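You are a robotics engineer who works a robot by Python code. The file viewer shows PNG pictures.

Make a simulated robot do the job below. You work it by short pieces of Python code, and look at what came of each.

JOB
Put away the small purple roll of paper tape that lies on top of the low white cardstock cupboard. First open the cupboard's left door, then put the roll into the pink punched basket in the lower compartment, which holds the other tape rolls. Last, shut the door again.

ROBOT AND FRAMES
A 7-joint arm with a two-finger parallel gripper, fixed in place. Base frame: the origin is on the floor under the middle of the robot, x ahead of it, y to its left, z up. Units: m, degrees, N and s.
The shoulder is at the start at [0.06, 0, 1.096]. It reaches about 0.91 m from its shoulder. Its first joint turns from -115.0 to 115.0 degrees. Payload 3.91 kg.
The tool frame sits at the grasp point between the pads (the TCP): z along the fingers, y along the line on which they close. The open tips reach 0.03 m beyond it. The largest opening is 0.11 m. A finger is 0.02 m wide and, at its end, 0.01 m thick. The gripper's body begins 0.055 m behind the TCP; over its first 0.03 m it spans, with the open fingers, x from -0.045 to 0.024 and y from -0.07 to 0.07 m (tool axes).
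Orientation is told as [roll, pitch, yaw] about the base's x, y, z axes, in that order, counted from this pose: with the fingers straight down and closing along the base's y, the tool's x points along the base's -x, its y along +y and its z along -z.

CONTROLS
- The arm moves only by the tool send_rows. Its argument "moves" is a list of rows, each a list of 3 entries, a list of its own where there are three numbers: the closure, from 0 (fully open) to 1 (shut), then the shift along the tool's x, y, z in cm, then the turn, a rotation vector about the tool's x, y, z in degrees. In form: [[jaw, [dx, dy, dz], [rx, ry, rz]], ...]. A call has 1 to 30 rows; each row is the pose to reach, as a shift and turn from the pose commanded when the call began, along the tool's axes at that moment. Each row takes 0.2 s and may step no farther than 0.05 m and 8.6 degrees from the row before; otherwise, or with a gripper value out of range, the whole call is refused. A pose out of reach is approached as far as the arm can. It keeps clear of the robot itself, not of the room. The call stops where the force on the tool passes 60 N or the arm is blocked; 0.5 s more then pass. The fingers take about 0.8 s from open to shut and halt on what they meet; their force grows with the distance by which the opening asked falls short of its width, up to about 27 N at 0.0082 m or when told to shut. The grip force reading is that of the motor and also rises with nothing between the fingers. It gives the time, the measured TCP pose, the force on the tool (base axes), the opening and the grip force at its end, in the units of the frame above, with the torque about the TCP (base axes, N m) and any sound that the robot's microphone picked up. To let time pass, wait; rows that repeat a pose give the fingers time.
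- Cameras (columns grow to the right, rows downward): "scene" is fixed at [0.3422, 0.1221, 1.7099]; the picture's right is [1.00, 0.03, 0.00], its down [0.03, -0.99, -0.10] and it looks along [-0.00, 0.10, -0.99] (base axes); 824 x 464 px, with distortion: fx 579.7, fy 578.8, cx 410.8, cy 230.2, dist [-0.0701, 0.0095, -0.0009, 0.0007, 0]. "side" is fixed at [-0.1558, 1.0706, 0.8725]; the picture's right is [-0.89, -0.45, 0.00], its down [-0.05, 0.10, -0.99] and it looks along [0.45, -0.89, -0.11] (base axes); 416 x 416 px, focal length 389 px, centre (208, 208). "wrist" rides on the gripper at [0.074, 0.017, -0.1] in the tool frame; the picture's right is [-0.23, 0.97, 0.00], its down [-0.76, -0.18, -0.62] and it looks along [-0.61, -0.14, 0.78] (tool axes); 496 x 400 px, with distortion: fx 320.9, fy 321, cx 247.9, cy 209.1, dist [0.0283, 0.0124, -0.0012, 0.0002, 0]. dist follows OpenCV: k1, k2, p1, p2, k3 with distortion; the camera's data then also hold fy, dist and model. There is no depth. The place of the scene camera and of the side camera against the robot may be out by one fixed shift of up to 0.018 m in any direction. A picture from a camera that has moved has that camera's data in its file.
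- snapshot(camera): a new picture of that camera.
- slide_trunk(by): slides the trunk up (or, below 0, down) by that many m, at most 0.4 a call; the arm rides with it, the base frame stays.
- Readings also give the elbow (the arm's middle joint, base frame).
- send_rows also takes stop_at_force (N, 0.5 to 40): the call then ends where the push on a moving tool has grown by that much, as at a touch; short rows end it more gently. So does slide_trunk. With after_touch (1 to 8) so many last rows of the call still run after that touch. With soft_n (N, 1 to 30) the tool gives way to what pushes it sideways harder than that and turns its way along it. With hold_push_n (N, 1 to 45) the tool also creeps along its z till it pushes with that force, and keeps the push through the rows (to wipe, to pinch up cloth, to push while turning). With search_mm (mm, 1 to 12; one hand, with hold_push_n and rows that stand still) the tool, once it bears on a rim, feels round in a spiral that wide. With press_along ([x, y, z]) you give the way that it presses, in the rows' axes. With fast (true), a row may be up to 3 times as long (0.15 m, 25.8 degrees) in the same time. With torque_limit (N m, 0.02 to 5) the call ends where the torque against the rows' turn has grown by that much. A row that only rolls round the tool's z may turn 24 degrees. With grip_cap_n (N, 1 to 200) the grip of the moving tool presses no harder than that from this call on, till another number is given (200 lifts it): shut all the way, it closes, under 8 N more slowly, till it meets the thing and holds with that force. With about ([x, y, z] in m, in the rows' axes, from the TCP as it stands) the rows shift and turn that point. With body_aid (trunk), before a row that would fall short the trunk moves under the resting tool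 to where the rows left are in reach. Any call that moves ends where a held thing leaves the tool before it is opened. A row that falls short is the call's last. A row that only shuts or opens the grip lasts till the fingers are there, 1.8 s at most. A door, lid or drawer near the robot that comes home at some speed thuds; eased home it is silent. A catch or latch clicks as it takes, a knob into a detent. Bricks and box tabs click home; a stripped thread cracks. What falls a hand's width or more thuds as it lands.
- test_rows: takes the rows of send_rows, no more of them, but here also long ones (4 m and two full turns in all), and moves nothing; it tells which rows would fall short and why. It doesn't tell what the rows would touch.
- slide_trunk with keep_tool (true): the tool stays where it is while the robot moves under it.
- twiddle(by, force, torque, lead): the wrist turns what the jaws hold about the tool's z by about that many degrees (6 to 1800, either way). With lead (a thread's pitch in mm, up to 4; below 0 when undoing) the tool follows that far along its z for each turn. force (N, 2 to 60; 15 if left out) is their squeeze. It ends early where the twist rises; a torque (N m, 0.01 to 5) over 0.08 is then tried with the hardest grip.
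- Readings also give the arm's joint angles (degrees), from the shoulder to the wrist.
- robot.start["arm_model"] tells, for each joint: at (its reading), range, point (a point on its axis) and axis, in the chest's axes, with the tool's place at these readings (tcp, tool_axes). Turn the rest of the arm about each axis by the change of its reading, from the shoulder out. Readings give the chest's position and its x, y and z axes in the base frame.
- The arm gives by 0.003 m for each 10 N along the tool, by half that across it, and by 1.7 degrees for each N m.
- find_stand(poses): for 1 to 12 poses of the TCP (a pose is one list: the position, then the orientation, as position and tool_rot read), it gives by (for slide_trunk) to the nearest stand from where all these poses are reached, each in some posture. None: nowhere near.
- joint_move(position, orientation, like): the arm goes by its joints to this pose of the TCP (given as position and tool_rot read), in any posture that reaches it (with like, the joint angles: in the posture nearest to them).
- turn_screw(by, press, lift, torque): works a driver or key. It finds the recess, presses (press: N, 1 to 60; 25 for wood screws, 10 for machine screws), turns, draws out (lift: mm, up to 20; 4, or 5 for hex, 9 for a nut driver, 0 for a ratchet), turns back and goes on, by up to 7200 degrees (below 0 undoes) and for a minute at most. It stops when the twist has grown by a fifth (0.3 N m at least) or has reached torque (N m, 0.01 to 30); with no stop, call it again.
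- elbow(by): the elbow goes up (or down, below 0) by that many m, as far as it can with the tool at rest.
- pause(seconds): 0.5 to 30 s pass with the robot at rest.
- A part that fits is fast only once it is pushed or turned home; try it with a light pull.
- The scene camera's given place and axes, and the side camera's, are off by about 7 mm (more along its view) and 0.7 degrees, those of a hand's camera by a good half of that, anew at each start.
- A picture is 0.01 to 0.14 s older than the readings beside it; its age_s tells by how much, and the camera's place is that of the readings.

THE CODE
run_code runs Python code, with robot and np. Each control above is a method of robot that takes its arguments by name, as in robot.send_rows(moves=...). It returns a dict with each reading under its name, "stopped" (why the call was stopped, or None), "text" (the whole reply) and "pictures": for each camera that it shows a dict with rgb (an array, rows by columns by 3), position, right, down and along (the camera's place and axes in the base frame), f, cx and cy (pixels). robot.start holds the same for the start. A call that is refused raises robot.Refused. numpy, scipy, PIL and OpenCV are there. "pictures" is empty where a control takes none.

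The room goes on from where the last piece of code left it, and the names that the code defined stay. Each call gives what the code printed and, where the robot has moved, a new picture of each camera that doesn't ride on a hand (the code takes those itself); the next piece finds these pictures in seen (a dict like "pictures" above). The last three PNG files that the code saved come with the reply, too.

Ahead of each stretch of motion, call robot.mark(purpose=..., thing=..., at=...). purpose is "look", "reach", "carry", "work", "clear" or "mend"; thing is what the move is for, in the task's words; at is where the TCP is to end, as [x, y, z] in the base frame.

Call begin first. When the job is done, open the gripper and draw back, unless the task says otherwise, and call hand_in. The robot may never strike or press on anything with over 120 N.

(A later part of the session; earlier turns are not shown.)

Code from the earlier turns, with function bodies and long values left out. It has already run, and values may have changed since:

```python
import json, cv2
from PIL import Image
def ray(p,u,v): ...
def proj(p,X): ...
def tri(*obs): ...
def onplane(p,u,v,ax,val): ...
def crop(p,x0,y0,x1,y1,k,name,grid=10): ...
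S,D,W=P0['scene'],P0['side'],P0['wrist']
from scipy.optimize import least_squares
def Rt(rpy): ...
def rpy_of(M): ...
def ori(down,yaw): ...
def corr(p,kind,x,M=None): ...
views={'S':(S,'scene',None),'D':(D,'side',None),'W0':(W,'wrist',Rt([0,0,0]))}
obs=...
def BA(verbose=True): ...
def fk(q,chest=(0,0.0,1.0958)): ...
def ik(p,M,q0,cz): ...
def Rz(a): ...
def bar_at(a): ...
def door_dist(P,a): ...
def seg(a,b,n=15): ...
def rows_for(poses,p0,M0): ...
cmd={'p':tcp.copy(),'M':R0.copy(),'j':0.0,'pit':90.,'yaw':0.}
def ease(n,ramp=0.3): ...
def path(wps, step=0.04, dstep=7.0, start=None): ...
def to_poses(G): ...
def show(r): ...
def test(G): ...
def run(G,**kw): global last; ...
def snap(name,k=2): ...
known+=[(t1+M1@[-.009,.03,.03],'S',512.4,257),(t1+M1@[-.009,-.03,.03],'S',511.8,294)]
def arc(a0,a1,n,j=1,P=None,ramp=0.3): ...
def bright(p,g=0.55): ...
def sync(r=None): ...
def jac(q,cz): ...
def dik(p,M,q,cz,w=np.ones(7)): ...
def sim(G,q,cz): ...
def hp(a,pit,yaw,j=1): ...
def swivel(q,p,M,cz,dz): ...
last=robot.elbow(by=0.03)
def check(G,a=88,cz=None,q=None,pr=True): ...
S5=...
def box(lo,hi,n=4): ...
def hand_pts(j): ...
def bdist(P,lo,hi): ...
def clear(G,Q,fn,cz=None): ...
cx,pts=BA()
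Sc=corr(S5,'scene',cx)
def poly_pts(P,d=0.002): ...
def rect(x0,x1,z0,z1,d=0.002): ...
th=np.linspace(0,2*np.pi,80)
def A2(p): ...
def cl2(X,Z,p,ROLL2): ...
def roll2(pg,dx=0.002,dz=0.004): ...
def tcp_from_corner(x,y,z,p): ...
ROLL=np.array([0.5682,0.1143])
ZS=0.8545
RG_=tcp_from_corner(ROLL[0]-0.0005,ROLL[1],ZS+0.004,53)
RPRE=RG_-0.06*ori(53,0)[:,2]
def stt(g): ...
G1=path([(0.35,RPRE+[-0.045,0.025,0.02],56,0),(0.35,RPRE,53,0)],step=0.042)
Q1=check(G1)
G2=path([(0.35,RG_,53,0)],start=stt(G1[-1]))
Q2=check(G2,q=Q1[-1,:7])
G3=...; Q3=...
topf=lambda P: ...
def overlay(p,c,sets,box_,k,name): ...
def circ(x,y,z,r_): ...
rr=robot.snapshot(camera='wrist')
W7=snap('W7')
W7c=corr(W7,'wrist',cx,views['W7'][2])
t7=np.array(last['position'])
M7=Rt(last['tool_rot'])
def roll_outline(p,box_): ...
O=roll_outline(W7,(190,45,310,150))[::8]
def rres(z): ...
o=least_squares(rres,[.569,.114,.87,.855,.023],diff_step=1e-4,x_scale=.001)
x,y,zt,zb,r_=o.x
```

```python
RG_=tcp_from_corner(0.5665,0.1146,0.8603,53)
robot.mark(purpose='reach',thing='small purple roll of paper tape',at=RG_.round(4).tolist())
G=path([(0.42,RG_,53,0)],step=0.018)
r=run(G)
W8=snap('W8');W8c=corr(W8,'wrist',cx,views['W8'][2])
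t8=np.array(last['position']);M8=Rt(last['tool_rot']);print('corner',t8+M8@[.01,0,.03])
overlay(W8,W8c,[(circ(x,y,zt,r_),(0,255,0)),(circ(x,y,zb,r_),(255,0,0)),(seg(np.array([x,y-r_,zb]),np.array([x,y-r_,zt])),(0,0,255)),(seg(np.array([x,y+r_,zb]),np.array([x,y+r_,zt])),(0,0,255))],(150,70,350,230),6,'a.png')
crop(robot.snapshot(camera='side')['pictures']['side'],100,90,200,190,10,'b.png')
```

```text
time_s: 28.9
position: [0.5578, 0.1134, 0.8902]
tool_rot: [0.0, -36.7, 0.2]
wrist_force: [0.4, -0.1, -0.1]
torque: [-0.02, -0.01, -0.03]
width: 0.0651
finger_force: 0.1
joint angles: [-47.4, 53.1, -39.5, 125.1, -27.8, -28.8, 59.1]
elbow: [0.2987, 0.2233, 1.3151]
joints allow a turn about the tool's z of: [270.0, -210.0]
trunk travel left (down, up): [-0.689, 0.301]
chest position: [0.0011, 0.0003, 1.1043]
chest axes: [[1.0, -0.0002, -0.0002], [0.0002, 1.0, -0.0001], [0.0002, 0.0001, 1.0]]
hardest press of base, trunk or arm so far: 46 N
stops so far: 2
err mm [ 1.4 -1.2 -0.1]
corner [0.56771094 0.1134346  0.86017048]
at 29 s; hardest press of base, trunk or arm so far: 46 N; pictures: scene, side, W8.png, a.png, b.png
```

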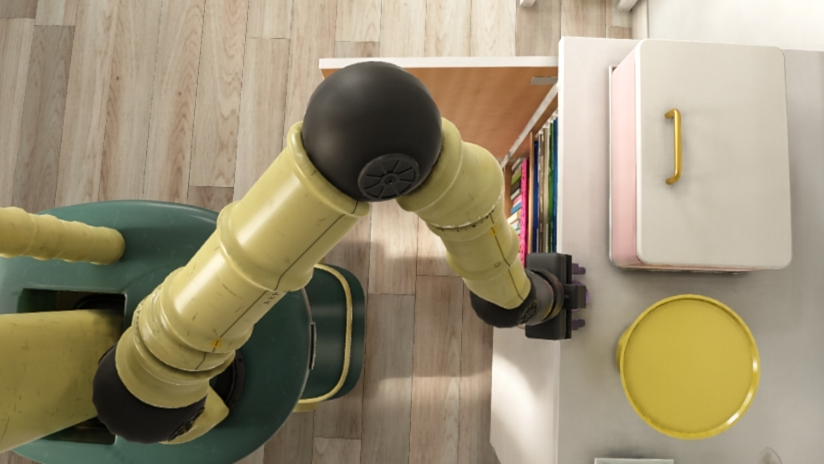

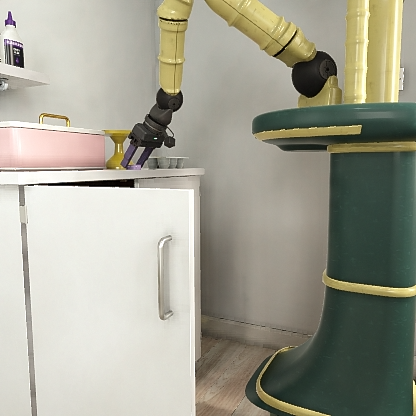

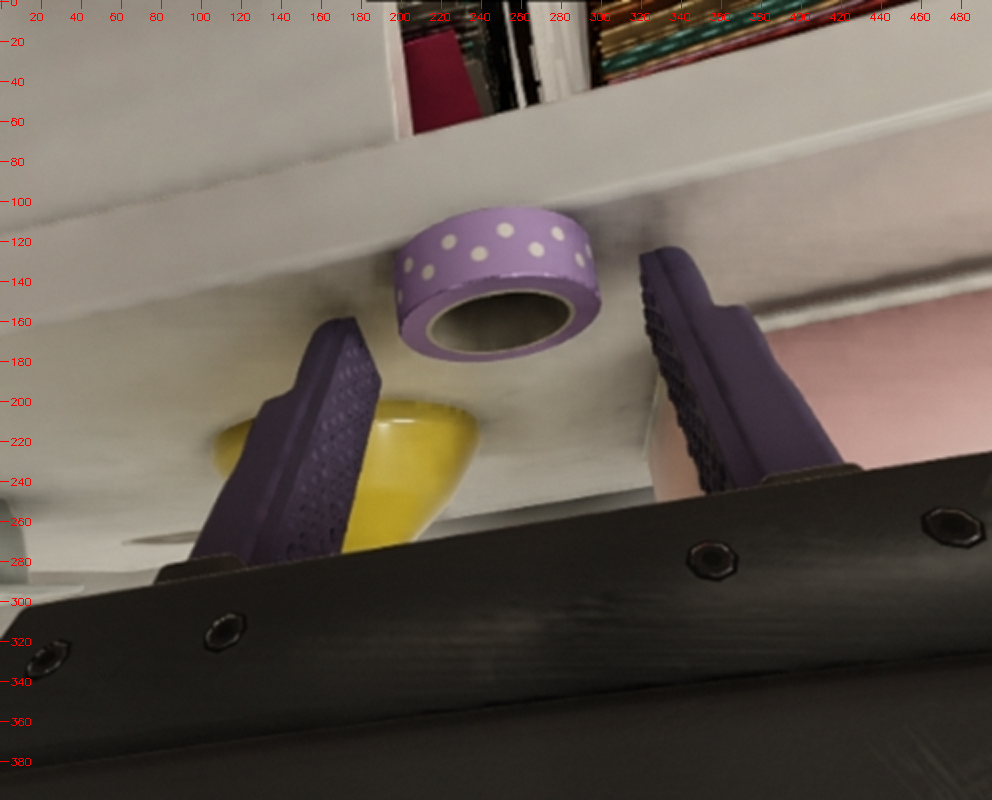

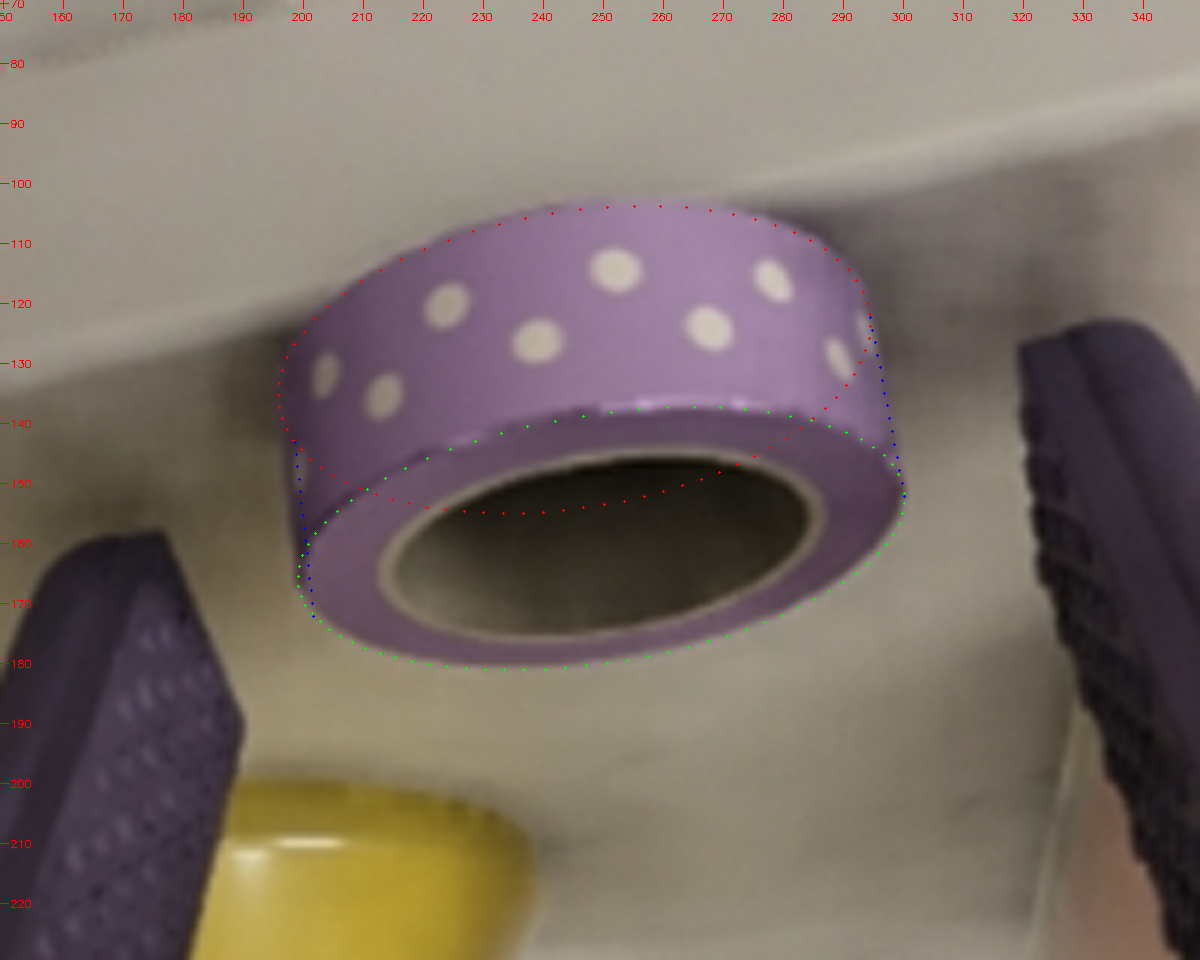

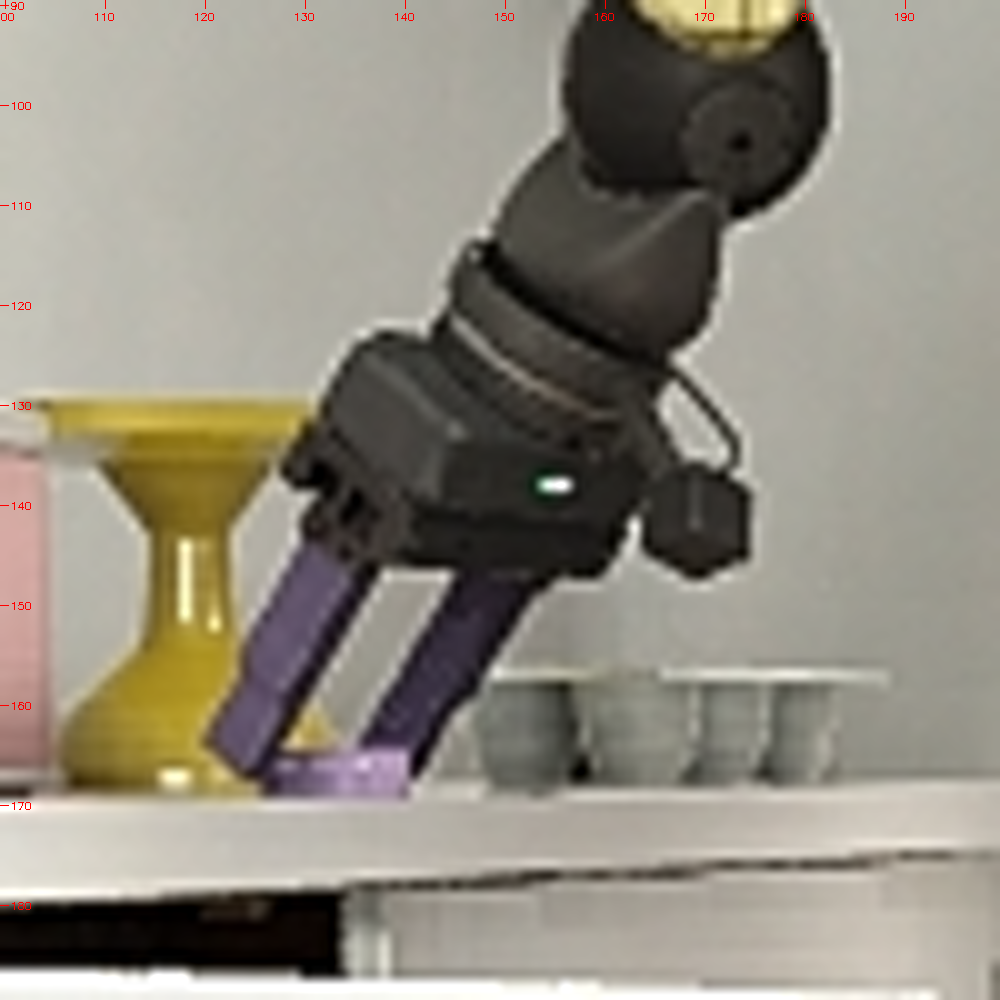

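```python
RG_=RG_+[-.0012,0.0003,-.0008]
r=run(np.array([[0.5,*RG_,53,0],[1,*RG_,53,0]]),grip_cap_n=12)
W9=snap('W9');W9c=corr(W9,'wrist',cx,views['W9'][2])
t9=np.array(last['position']);M9=Rt(last['tool_rot']);print('corner',t9+M9@[.01,0,.03])
overlay(W9,W9c,[(circ(x,y,zt,r_),(0,255,0)),(circ(x,y,zb,r_),(255,0,0))],(150,70,350,230),6,'a.png')
```

```text
time_s: 30.8
position: [0.5579, 0.1149, 0.8894]
tool_rot: [0.1, -37.1, -0.1]
wrist_force: [-0.7, 0.4, 0.1]
torque: [-0.03, -0.02, -0.02]
width: 0.0425
finger_force: 11.1
joint angles: [-48.0, 53.5, -39.8, 125.5, -26.7, -29.3, 58.9]
elbow: [0.2998, 0.2327, 1.3129]
joints allow a turn about the tool's z of: [270.0, -210.0]
trunk travel left (down, up): [-0.689, 0.301]
chest position: [0.0011, 0.0003, 1.1043]
chest axes: [[1.0, 0.0001, -0.0002], [-0.0001, 1.0, -0.0001], [0.0002, 0.0001, 1.0]]
hardest press of base, trunk or arm so far: 46 N
stops so far: 2
err mm [ 2.7  0.  -0.1]
corner [0.56802045 0.1149347  0.85944044]
at 31 s; hardest press of base, trunk or arm so far: 46 N; pictures: scene, side, W9.png, a.png
```

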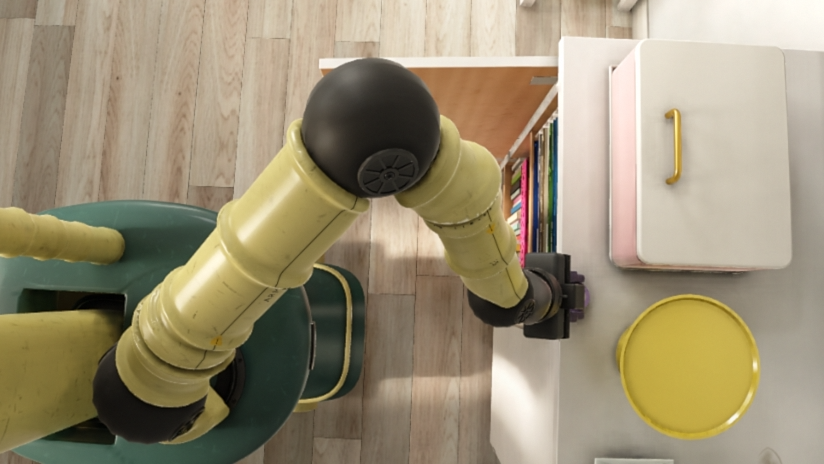

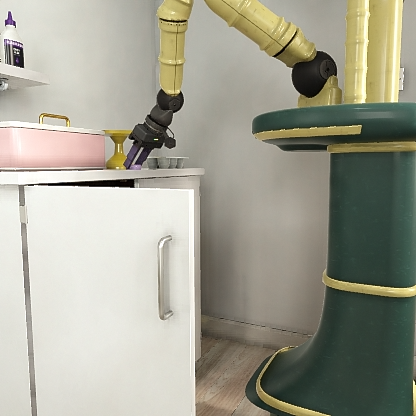

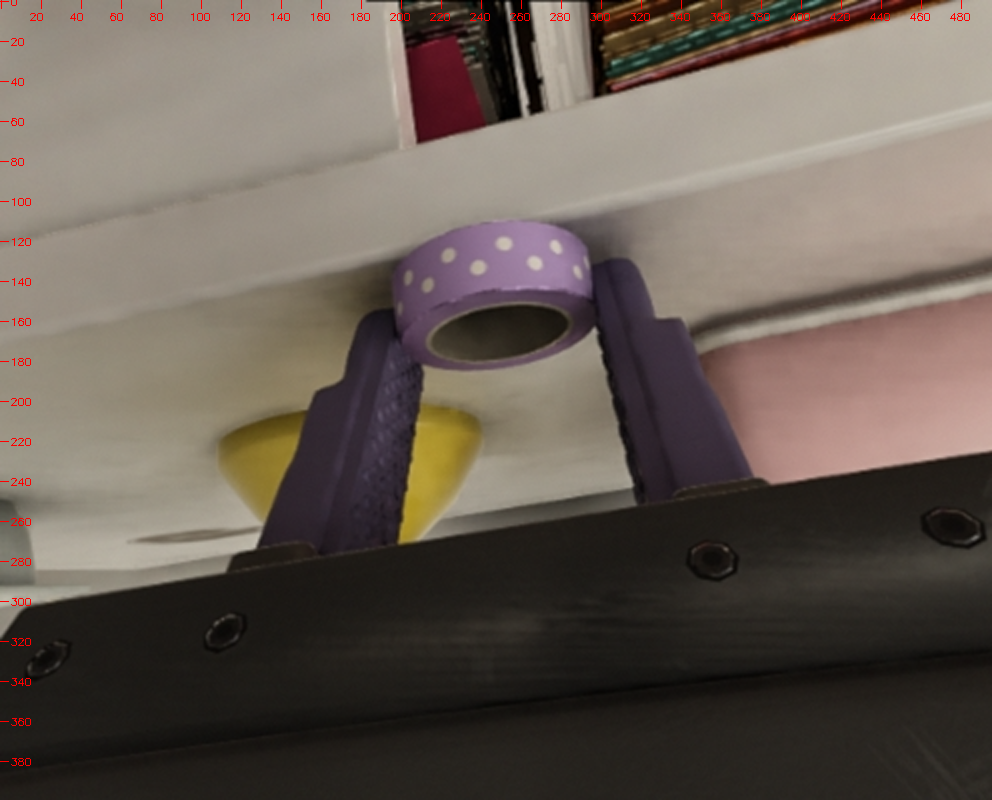

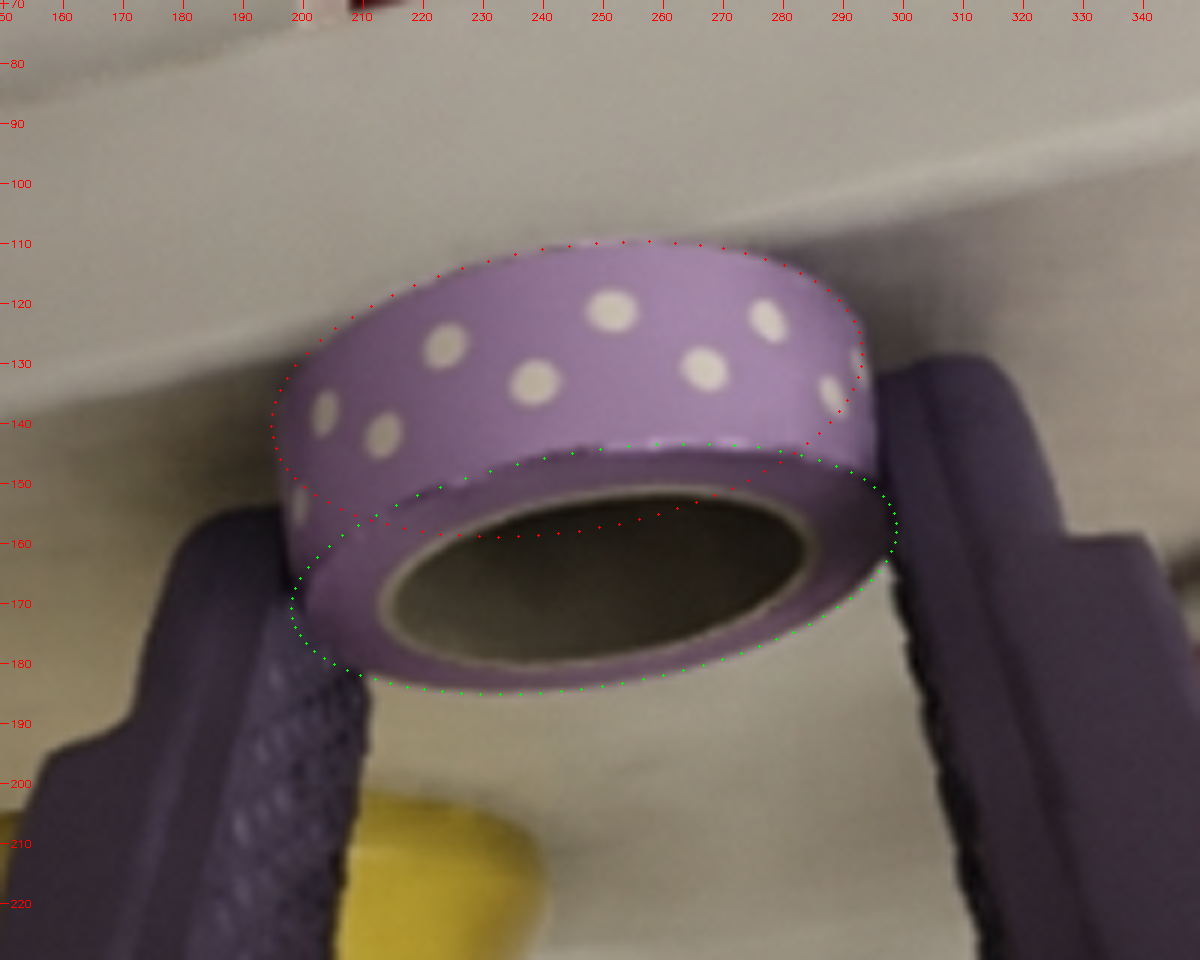

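```python
ROLL_T=M9.T@(np.array([x,y,(zt+zb)/2])-t9);print(ROLL_T)
GL=path([(1,RG_+[0,0,.022],53,0)],step=0.01);QL=check(GL,pr=False)
G3=path([(1,[0.50,0.16,0.905],53,0),(1,[0.485,0.23,0.83],53,0)],start=stt(GL[-1]),step=0.03);Q3=check(G3,q=QL[-1,:7])
print(clear(G3,Q3,topf).min(0))
yy=0.281
for dz in (0.30,0.34,0.40):
  for de in (0,0.05):
    g=G3[-1].copy();g[3]-=dz;cz=1.1043-dz
    q=Q3[-1,:7] if de==0 else swivel(Q3[-1,:7],g[1:4],ori(53,0),cz,de)
    G4=path([(1,tcp_from_corner(.58,yy,.312,32),32,0),(1,tcp_from_corner(.645,yy,.308,32),32,0),(1,tcp_from_corner(.651,yy,.275,46),46,0),(1,tcp_from_corner(.651,yy,.239,56),56,0)],start=stt(g),step=.02,dstep=5)
    print(dz,de);Q4=check(G4,q=q,cz=cz);print('  J6',Q4[:,5].round(0),'door',clear(G4,Q4,lambda P:door_dist(P,87.7),cz=cz).min(0).round(3))
robot.mark(purpose='carry',thing='small purple roll of paper tape',at=tcp_from_corner(.651,yy,.239,56).round(4).tolist())
r=run(GL)
W10=snap('W10');crop(W10,150,70,350,230,6,'a.png')
```

```text
[0.00718545 0.00048464 0.02551819]
J1 min -68.0 max err 0.0 end [-68.  63. -38. 125.  -8. -26.  64.   0.] maxstep [5. 4. 1. 3. 4. 1. 1. 0.]
[0.01778503 0.04098706 0.13639862 0.08475779 0.14147529 0.41041868]
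0.3 0
J1 min -81.0 max err 0.0 end [-45. 103. -29.  55.   3.   0.  54.   0.] maxstep [5. 4. 5. 5. 7. 3. 2. 0.]
  J6 [-26. -27. -27. -28. -29. -30. -31. -32. -31. -30. -29. -27. -25. -22. -20. -19. -18. -16. -15. -14. -11.  -8.  -5.  -3.  -1.  -0.   0.] door [0.174 0.127 0.147 0.145 0.042 0.032]
0.3 0.05
J1 min -44.0 max err 0.0 end [-38. 100. -15.  55.  84.  -9. -42.   0.] maxstep [1. 4. 3. 5. 8. 6. 5. 0.]
  J6 [-37. -37. -39. -41. -43. -46. -49. -52. -54. -56. -57. -58. -58. -58. -56. -53. -51. -48. -43. -36. -30. -24. -19. -14. -11.  -9.  -9.] door [0.174 0.127 0.147 0.145 0.137 0.146]
0.34 0
J1 min -81.0 max err 0.0 end [-46.  96. -27.  64.  -2.  -2.  56.   0.] maxstep [4. 5. 5. 5. 7. 3. 1. 0.]
  J6 [-26. -27. -27. -29. -30. -31. -31. -31. -30. -29. -27. -25. -23. -22. -21. -20. -18. -16. -14. -11.  -8.  -5.  -4.  -3.  -2.] door [0.174 0.127 0.147 0.145 0.041 0.031]
0.34 0.05
J1 min -43.0 max err 0.0 end [-39.  94. -15.  64.  68.  -8. -26.   0.] maxstep [1. 4. 2. 5. 5. 6. 4. 0.]
  J6 [-37. -38. -39. -41. -44. -48. -51. -54. -56. -57. -58. -58. -57. -54. -52. -49. -45. -38. -32. -25. -20. -15. -12. -10.  -8.] door [0.174 0.127 0.147 0.145 0.136 0.146]
0.4 0
J1 min -80.0 max err 0.0 end [-46.  87. -26.  74.  -8.  -4.  58.   0.] maxstep [4. 5. 5. 4. 6. 4. 1. 0.]
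  J6 [-26. -27. -28. -29. -30. -30. -30. -29. -27. -26. -25. -23. -22. -20. -17. -14. -11.  -8.  -5.  -4.  -4.] door [0.174 0.128 0.147 0.145 0.041 0.031]
0.4 0.05
J1 min -43.0 max err 0.0 end [-39.  84. -14.  74.  61.  -9. -22.   0.] maxstep [1. 4. 2. 4. 4. 7. 3. 0.]
  J6 [-37. -38. -40. -44. -47. -51. -54. -56. -57. -55. -53. -50. -48. -42. -35. -28. -22. -16. -13. -10.  -9.] door [0.174 0.128 0.147 0.145 0.139 0.15 ]
time_s: 32.0
position: [0.5565, 0.1153, 0.9103]
tool_rot: [0.1, -37.1, -0.1]
wrist_force: [0.0, -0.3, -0.9]
torque: [-0.03, 0.04, -0.02]
width: 0.0425
finger_force: 10.3
joint angles: [-47.9, 49.7, -39.8, 125.9, -28.5, -26.4, 58.6]
elbow: [0.2884, 0.2184, 1.3317]
joints allow a turn about the tool's z of: [270.0, -240.0]
trunk travel left (down, up): [-0.689, 0.301]
chest position: [0.001, 0.0003, 1.1043]
chest axes: [[1.0, 0.0004, -0.0002], [-0.0004, 1.0, -0.0001], [0.0002, 0.0001, 1.0]]
hardest press of base, trunk or arm so far: 46 N
stops so far: 2
err mm [ 1.3  0.4 -1.2]
at 32 s; hardest press of base, trunk or arm so far: 46 N; pictures: scene, side, W10.png, a.png
```

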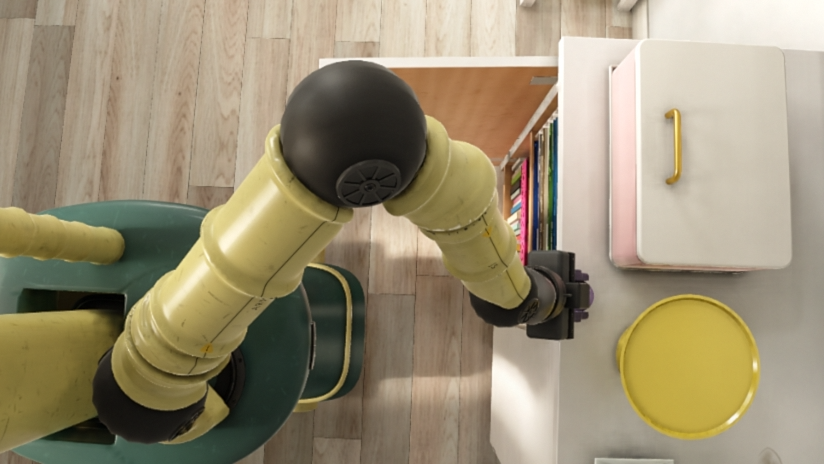

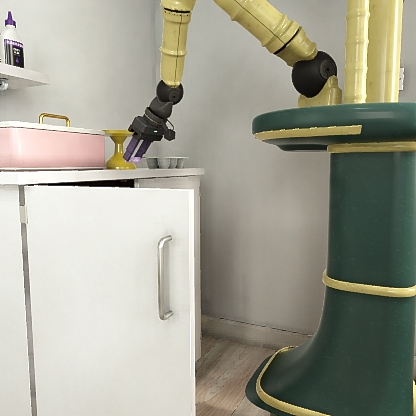

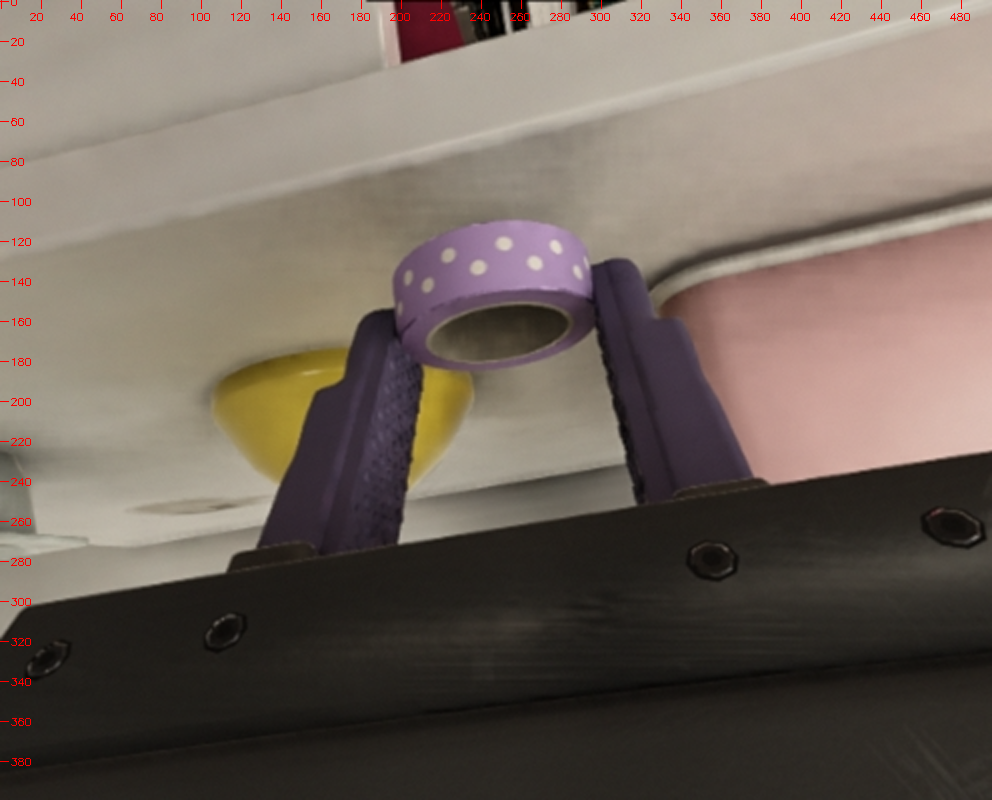

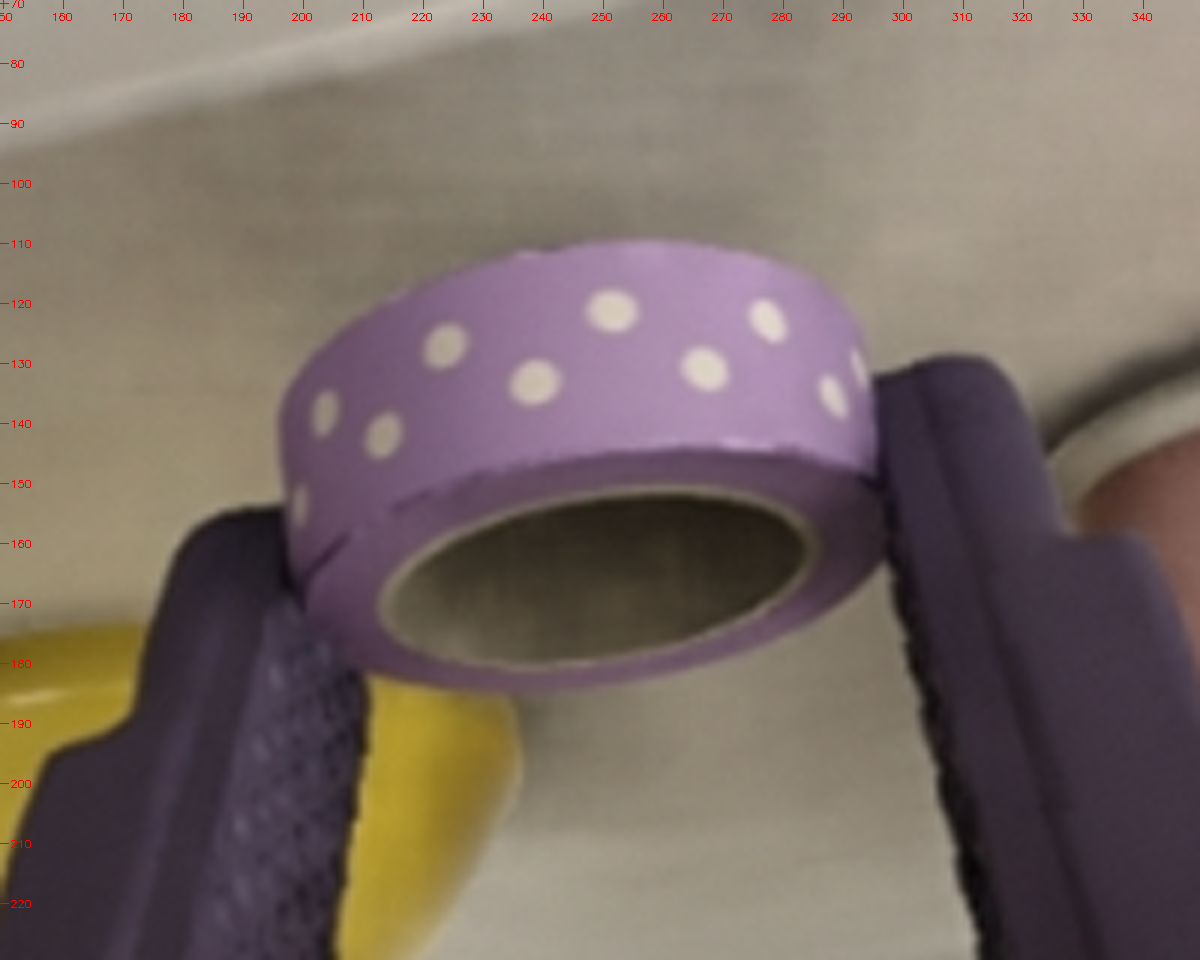

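```python
G3=path([(1,[0.50,0.16,0.905],53,0),(1,[0.485,0.23,0.83],53,0)],step=0.03);Q3=check(G3)
dz=0.38
for de in (0,0.015,0.03):
    g=G3[-1].copy();g[3]-=dz;cz=1.1043-dz
    q=Q3[-1,:7] if de==0 else swivel(Q3[-1,:7],g[1:4],ori(53,0),cz,de)
    G4=path([(1,tcp_from_corner(.58,yy,.312,32),32,0),(1,tcp_from_corner(.645,yy,.308,32),32,0),(1,tcp_from_corner(.651,yy,.275,46),46,0),(1,tcp_from_corner(.651,yy,.239,56),56,0)],start=stt(g),step=.02,dstep=5)
    print('de',de,q.round(0));Q4=check(G4,q=q,cz=cz);print('  door',clear(G4,Q4,lambda P:door_dist(P,87.7),cz=cz).min(0).round(3))
    e=np.array(hp(87.7,60,-87.7)[1:4])
    G5=path([(.65,[0.32,0.38,0.895],64,-35),(0.65,[0.22,0.53,0.885],66,-68),(0.65,e-0.06*ori(60,-88)[:,2],61,-87),(0.65,e,60,-87.7)],start=stt(G3[-1]))
    Q5=check(G5,q=q)
    G6=np.array([hp(a,60,-a) for a in 87.7*(1-ease(28))]);Q6=check(G6,q=Q5[-1,:7])
```

```text
J1 min -68.0 max err 0.0 end [-68.  63. -38. 125.  -8. -26.  63.   0.] maxstep [5. 4. 1. 3. 4. 1. 1. 0.]
de 0 [-68.  63. -38. 125.  -8. -26.  63.]
J1 min -80.0 max err 0.0 end [-46.  90. -26.  71.  -6.  -4.  57.   0.] maxstep [4. 5. 5. 4. 6. 3. 1. 0.]
  door [0.174 0.128 0.147 0.145 0.041 0.031]
J1 min -100.0 max err 0.0 end [-91.  93. -40.  47.  35.  79. 151.   0.] maxstep [5. 6. 1. 9. 4. 9. 8. 0.]
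J1 min -101.0 max err 0.0 end [-50.  79. -34. 115. -19. -35.  67.   0.] maxstep [4. 2. 2. 7. 5. 8. 5. 0.]
de 0.015 [-63.  60. -32. 125.   2. -26.  50.]
J1 min -75.0 max err 0.0 end [-45.  90. -25.  71.   7.  -4.  43.   0.] maxstep [4. 5. 4. 4. 5. 4. 1. 0.]
  door [0.174 0.128 0.147 0.145 0.047 0.037]
J1 min -104.0 max err 0.0 end [-93.  95. -48.  47.  44.  81. 148.   0.] maxstep [ 7.  5.  4.  9.  4. 10.  9.  0.]
J1 min -105.0 max err 0.0 end [-43.  75. -26. 115. -10. -33.  51.   0.] maxstep [6. 2. 4. 7. 6. 9. 7. 0.]
de 0.03 [-57.  57. -25. 125.  14. -27.  34.]
J1 min -68.0 max err 0.0 end [-45.  89. -24.  71.  22.  -4.  27.   0.] maxstep [3. 4. 2. 4. 4. 5. 1. 0.]
  door [0.174 0.128 0.147 0.145 0.067 0.057]
J1 min -108.0 max err 0.0 end [-95.  98. -56.  47.  52.  84. 145.   0.] maxstep [ 9.  5.  7.  9.  6. 12. 10.  0.]
J1 min -110.0 max err 0.0 end [-36.  72. -17. 115.   0. -32.  34.   0.] maxstep [12.  5. 11.  7. 10. 16. 12.  0.]
at 32 s; hardest press of base, trunk or arm so far: 46 N; pictures: none, as the robot has not moved
```

```python
def tcpc(x,y,z,p,yw=0): return np.array([x,y,z])-ori(p,yw)@[.01,0,.03]
g=G3[-1].copy();g[3]-=dz;cz=1.1043-dz
for pe,ye,yw in ((32,.281,0),(36,.26,0),(36,.27,8),(36,.281,10),(36,.25,0)):
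    G4=path([(1,tcpc(.575,ye-.015,.315,pe+2,yw),pe+2,yw),(1,tcpc(.645,ye,.306,pe,yw),pe,yw),(1,tcpc(.651,yy-.003,.275,46,yw/3),46,yw/3),(1,tcpc(.651,yy,.239,56),56,0)],start=stt(g),step=.02,dstep=5)
    print(pe,ye,yw);Q4=check(G4,q=Q3[-1,:7],cz=cz);print('  door',clear(G4,Q4,lambda P:door_dist(P,87.7),cz=cz).min(0).round(3))
for de in (0,0.05):
  q=Q3[-1,:7] if de==0 else swivel(Q3[-1,:7],g[1:4],ori(53,0),cz,de)
  print('de',de,q.round(0))
  for p1 in (64,75,85):
    G5=path([(.65,[0.33,0.38,0.895],p1,-35),(0.65,[0.225,0.53,0.885],p1-3,-72),(0.65,e-0.06*ori(60,-88)[:,2],61,-87),(0.65,e,60,-87.7)],start=stt(G3[-1]))
    Q5=check(G5,q=q);Q6=check(G6,q=Q5[-1,:7])
```

```text
32 0.281 0
J1 min -77.0 max err 0.0 end [-46.  90. -26.  71.  -6.  -4.  57.   0.] maxstep [5. 5. 5. 4. 6. 3. 1. 0.]
  door [0.176 0.13  0.15  0.147 0.045 0.035]
36 0.26 0
J1 min -72.0 max err 0.0 end [-46.  90. -26.  71.  -7.  -4.  58.   0.] maxstep [4. 4. 4. 5. 5. 4. 1. 0.]
  door [0.18  0.132 0.151 0.15  0.055 0.045]
36 0.27 8
J1 min -71.0 max err 0.0 end [-46.  90. -26.  71.  -8.  -4.  60.   0.] maxstep [4. 4. 4. 5. 3. 7. 1. 0.]
  door [0.181 0.132 0.151 0.15  0.06  0.05 ]
36 0.281 10
J1 min -71.0 max err 0.0 end [-46.  90. -26.  71.  -9.  -4.  60.   0.] maxstep [3. 4. 4. 4. 3. 6. 1. 0.]
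  door [0.181 0.132 0.151 0.15  0.059 0.049]
36 0.25 0
J1 min -72.0 max err 0.0 end [-46.  90. -26.  71.  -7.  -4.  58.   0.] maxstep [4. 4. 4. 5. 5. 5. 1. 0.]
  door [0.18  0.132 0.151 0.15  0.057 0.047]
de 0 [-68.  63. -38. 125.  -8. -26.  63.]
J1 min -99.0 max err 0.0 end [-91.  93. -40.  47.  35.  79. 151.   0.] maxstep [ 5.  5.  2. 10.  4. 10.  8.  0.]
J1 min -101.0 max err 0.0 end [-50.  79. -34. 115. -19. -35.  67.   0.] maxstep [4. 2. 2. 7. 5. 8. 5. 0.]
J1 min -93.0 max err 0.0 end [-89.  91. -32.  47.  27.  77. 154.   0.] maxstep [ 5.  7.  3. 10.  4.  9.  8.  0.]
J1 min -97.0 max err 0.0 end [-56.  83. -41. 115. -26. -38.  80.   0.] maxstep [4. 2. 2. 7. 4. 7. 4. 0.]
J1 min -89.0 max err 0.0 end [-87.  90. -26.  47.  20.  76. 157.   0.] maxstep [ 6.  8.  6. 12.  5.  9.  9.  0.]
J1 min -93.0 max err 0.0 end [-60.  87. -46. 115. -30. -42.  90.   0.] maxstep [3. 2. 2. 7. 3. 7. 4. 0.]
de 0.05 [-38.  54.  -0. 125.  38. -36.  -1.]
J1 min -75.0 max err 0.0 end [-74.  88.   9.  47. 162. -75.  -7.   0.] maxstep [ 7.  5.  7. 10. 23.  7. 14.  0.]
J1 min -96.0 max err 0.0 end [-76. 113. -70. 115. 142.  63. -52.   0.] maxstep [ 6.  6. 10.  7.  5. 12.  7.  0.]
J1 min -75.0 max err 0.0 end [-74.  88.   8.  47. 164. -75.  -7.   0.] maxstep [ 8.  8. 12. 10. 35.  9. 28.  0.]
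J1 min -95.0 max err 0.0 end [-75. 112. -70. 115. 142.  62. -53.   0.] maxstep [ 5.  6.  9.  7.  5. 12.  6.  0.]
J1 min -105.0 max err 0.0 end [-96.  99. -59.  47.  55.  85. 144.   0.] maxstep [16.  6. 19. 12. 17. 18. 17.  0.]
J1 min -111.0 max err 0.0 end [-77. 117. -74. 115. 143.  66. -47.   0.] maxstep [ 6.  8. 10.  7. 25. 13. 33.  0.]
at 32 s; hardest press of base, trunk or arm so far: 46 N; pictures: none, as the robot has not moved
```

```python
for d_ in (0,.2,.38):
    gg=G3[-1:].copy();gg[0,3]-=d_
    print(clear(gg,Q3[-1:],lambda P:door_dist(P,87.7),cz=1.1043-d_).round(3),clear(gg,Q3[-1:],topf,cz=1.1043-d_).round(3))
r=run(G3)
W11=snap('W11')
if r['stopped'] is None and r['width']>0.04 and r['elbow'][1]<0.35:
    last=robot.slide_trunk(by=-0.38);print(last['text'])
    cmd['p']=cmd['p']+[0,0,-.38];print(np.array(last['position'])-cmd['p'])
    W12=snap('W12');crop(bright(W12,.8),100,0,496,170,4,'a.png')
```

```text
[[0.223 0.18  0.197 0.22  0.246 0.391]] [[0.042 0.08  0.165 0.129 0.195 0.426]]
[[0.222 0.176 0.195 0.195 0.155 0.211]] [[0.042 0.065 0.165 0.107 0.149 0.34 ]]
[[0.222 0.176 0.195 0.195 0.1   0.092]] [[0.042 0.065 0.165 0.107 0.149 0.285]]
time_s: 34.2
position: [0.4847, 0.228, 0.8302]
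tool_rot: [0.1, -37.1, -0.1]
wrist_force: [0.0, 0.7, -0.1]
torque: [0.02, 0.01, -0.03]
width: 0.0425
finger_force: 10.3
joint angles: [-68.2, 62.9, -38.3, 125.2, -8.4, -26.0, 63.8]
elbow: [0.2146, 0.3242, 1.2554]
joints allow a turn about the tool's z of: [250.0, -180.0]
trunk travel left (down, up): [-0.689, 0.301]
chest position: [0.0018, -0.0, 1.1024]
chest axes: [[1.0, -0.0001, -0.0001], [0.0001, 1.0, -0.0001], [0.0001, 0.0001, 1.0]]
hardest press of base, trunk or arm so far: 46 N
stops so far: 2
err mm [-0.3 -2.   0.2]
time_s: 39.5
position: [0.4852, 0.2292, 0.4491]
tool_rot: [0.1, -37.1, -0.1]
wrist_force: [-0.1, -0.1, -0.5]
torque: [0.03, -0.02, -0.01]
width: 0.0425
finger_force: 10.4
joint angles: [-68.1, 62.8, -38.4, 125.3, -8.6, -26.1, 63.9]
elbow: [0.2138, 0.3243, 0.8757]
trunk travel left (down, up): [-0.309, 0.681]
chest position: [0.0016, 0.0006, 0.7234]
chest axes: [[1.0, -0.0002, -0.0002], [0.0002, 1.0, -0.0001], [0.0002, 0.0001, 1.0]]
hardest press of base, trunk or arm so far: 46 N
stops so far: 2
[ 0.0002 -0.0008 -0.0009]
at 40 s; hardest press of base, trunk or arm so far: 46 N; pictures: scene, side, W11.png, W12.png, a.png
```

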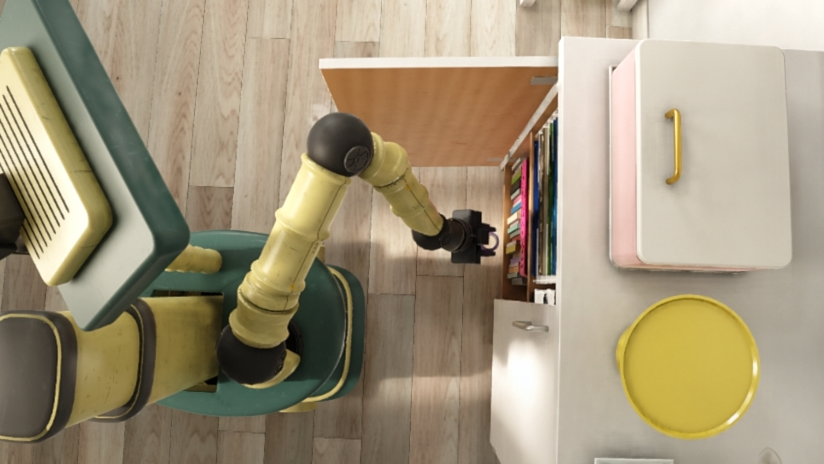

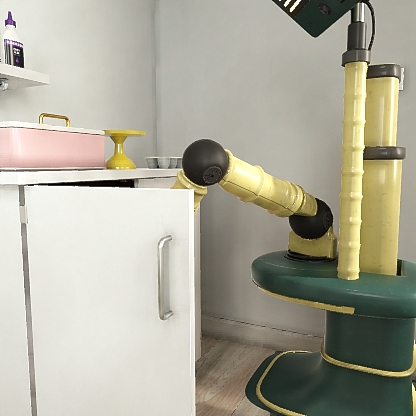

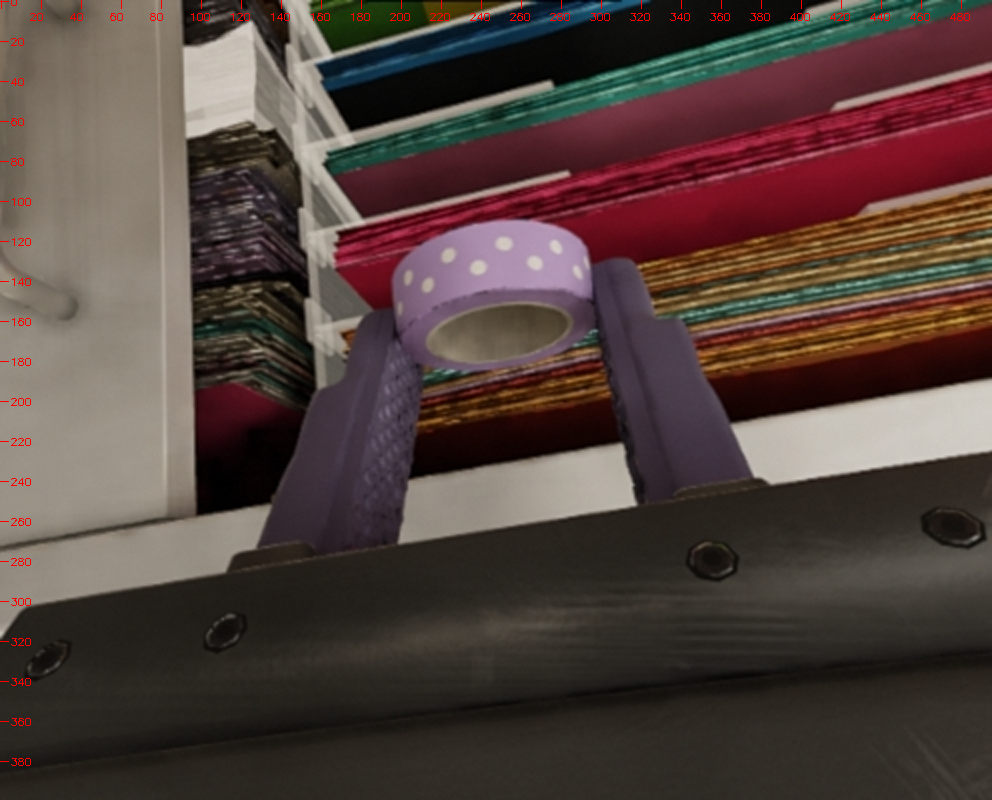

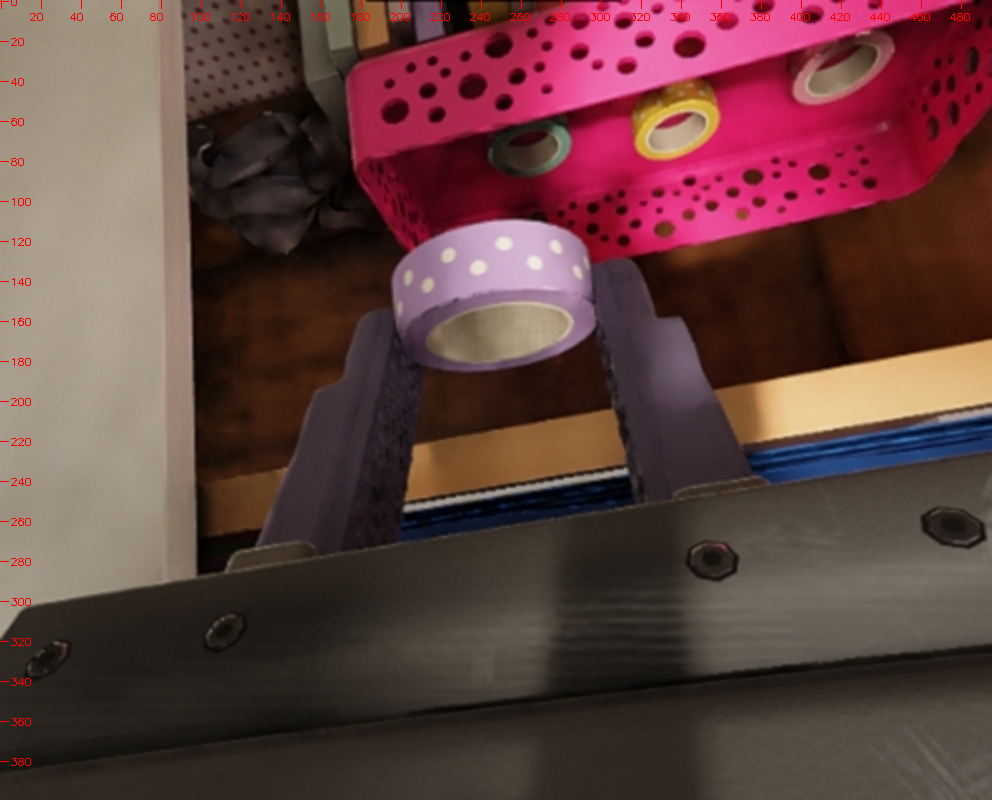

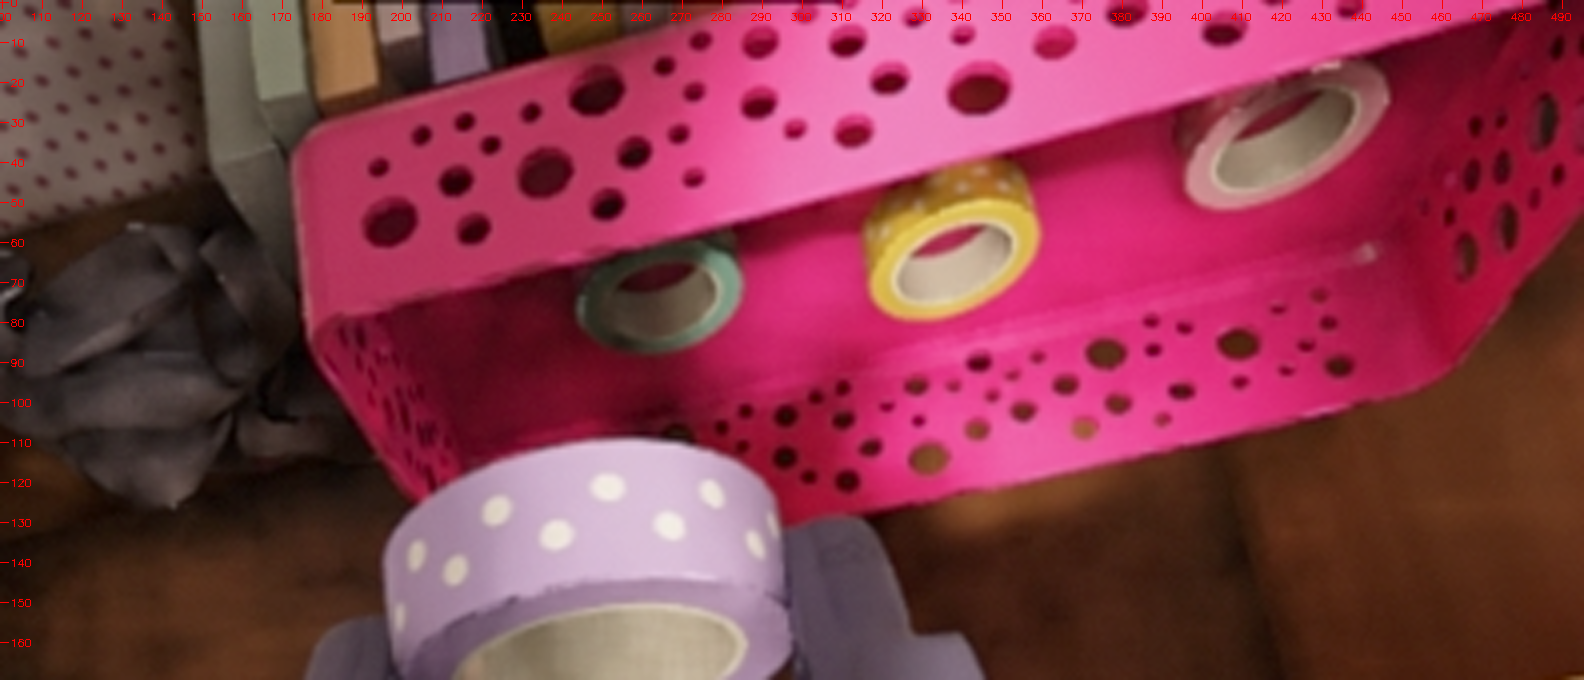

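```python
obs['h1']=[('W12',197,54.7),('W6',228.3,60)]
obs['h2']=[('W12',236,42.2),('W6',242.3,52.5)]
obs['h3']=[('W12',248.7,21.7),('W6',247.7,45.1)]
obs['h4']=[('W12',344.5,21.3),('W6',281,35.7)]
obs['mint']=[('W12',264.5,73.8),('W6',261.2,71.3)]
obs['yel']=[('W12',337.7,64.2),('W6',293.8,62.3)]
obs['pink']=[('W12',421,34.5),('W6',325.7,40.8)]
obs['roll'].append(('W7',*proj(W7c,[x,y,zt])[0]))
known+=[(t7+M7@[.01,.0355,.03],'W7',326,125.7),(t7+M7@[.01,-.0355,.03],'W7',170.5,159),(t7+M7@[-.01,-.0355,.03],'W7',184.8,191.5)]
cx,pts=BA()
cam=lambda n:corr(views[n][0],'wrist',cx,views[n][2])
Sc=corr(S5,'scene',cx);Dc=corr(D,'side',cx)
def fitline(o,yref=.28):
    # a level line running about along y: x=a+b*(y-yref), z=c
    def f(z):
        r=[]
        for c,u,v in o:
            p,d=ray(c,u,v);n=np.cross(d,[z[1],1,0]);n/=np.linalg.norm(n);X=np.array([z[0],yref,z[2]])
            r.append(n@(X-p)/np.linalg.norm(X-p)*c['f'])
        return r+[z[1]/0.02]
    s=least_squares(f,[.6,0,.3]);return s.x.round(4),s.fun.round(1)
rimo=[('W6',230,65.5),('W6',270,46.5),('W6',300,32.3),('W6',344,9.5),('W12',200,75.3),('W12',240,65.5),('W12',300,51.6),('W12',380,30.5),('W12',460,10.5)]
print('rim',fitline([(cam(n),u,v) for n,u,v in rimo]+[(Sc,525,230),(Sc,524.3,268),(Sc,526,180)]))
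sho=[('W6',210,105),('W6',260,83),('W6',340,47.5),('W12',120,237.5),('W12',250,214),('W12',400,187),('W12',480,172.5)]
print('shelf',fitline([(cam(n),u,v) for n,u,v in sho]+[(Sc,528,230),(Sc,526.7,280),(Sc,529,160)]))
print('back rim',onplane(cam('W12'),380,114,2,.287),'back floor',onplane(cam('W12'),370,80,2,.237))
```

```text
cost 16.49380150587394 [-1.2 -0.8  0.2  0.   0.1  1.4 -0.2  0.2  0.8 -0.4 -0.3 -1.   0.5  0.   0.6  0.  -0.6 -0.8 -0.2  0.1  0.3]
Ltb [0.5612 0.1399 0.7383]
Lbb [0.5606 0.1413 0.5992]
Ltc [0.5294 0.1404 0.7384]
Lbc [0.5285 0.1401 0.6007]
Rtb [0.5612 0.0579 0.7389]
Rbb [0.5616 0.0583 0.599 ]
roll [0.5681 0.1149 0.8709]
topc [0.5528 0.518  0.8549]
ht [0.5609 0.4957 0.783 ]
hb [0.5617 0.496  0.7422]
seamb [0.5648 0.0967 0.0717]
rimR [0.6097 0.1598 0.2794]
rimL [0.606  0.4552 0.2885]
shLb [0.5857 0.4802 0.4353]
shLt [0.5858 0.4793 0.4532]
yelT [0.5953 0.2219 0.2286]
yelB [0.5932 0.2241 0.0814]
h1 [0.6028 0.1836 0.2729]
h2 [0.602  0.22   0.2714]
h3 [0.601  0.2341 0.2551]
h4 [0.6015 0.3115 0.2799]
mint [0.6749 0.2383 0.2543]
yel [0.6877 0.3182 0.2556]
pink [0.671  0.398  0.2582]
rim (array([0.6058, 0.0091, 0.2933]), array([ 0. ,  0.2,  0.2,  1.3,  0.5,  0.5, -0.3,  0. , -1.1, -0.3, -0.6, -0. ,  0.5]))
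shelf (array([0.5858, 0.0035, 0.4307]), array([ 0.3,  0.4,  0.3,  0.1,  0.1, -0.1, -0.2, -0.5, -0.3, -0.1,  0.2]))
back rim [0.7628 0.3714 0.287 ] back floor [0.7617 0.37   0.237 ]
at 40 s; hardest press of base, trunk or arm so far: 46 N; pictures: none, as the robot has not moved
```

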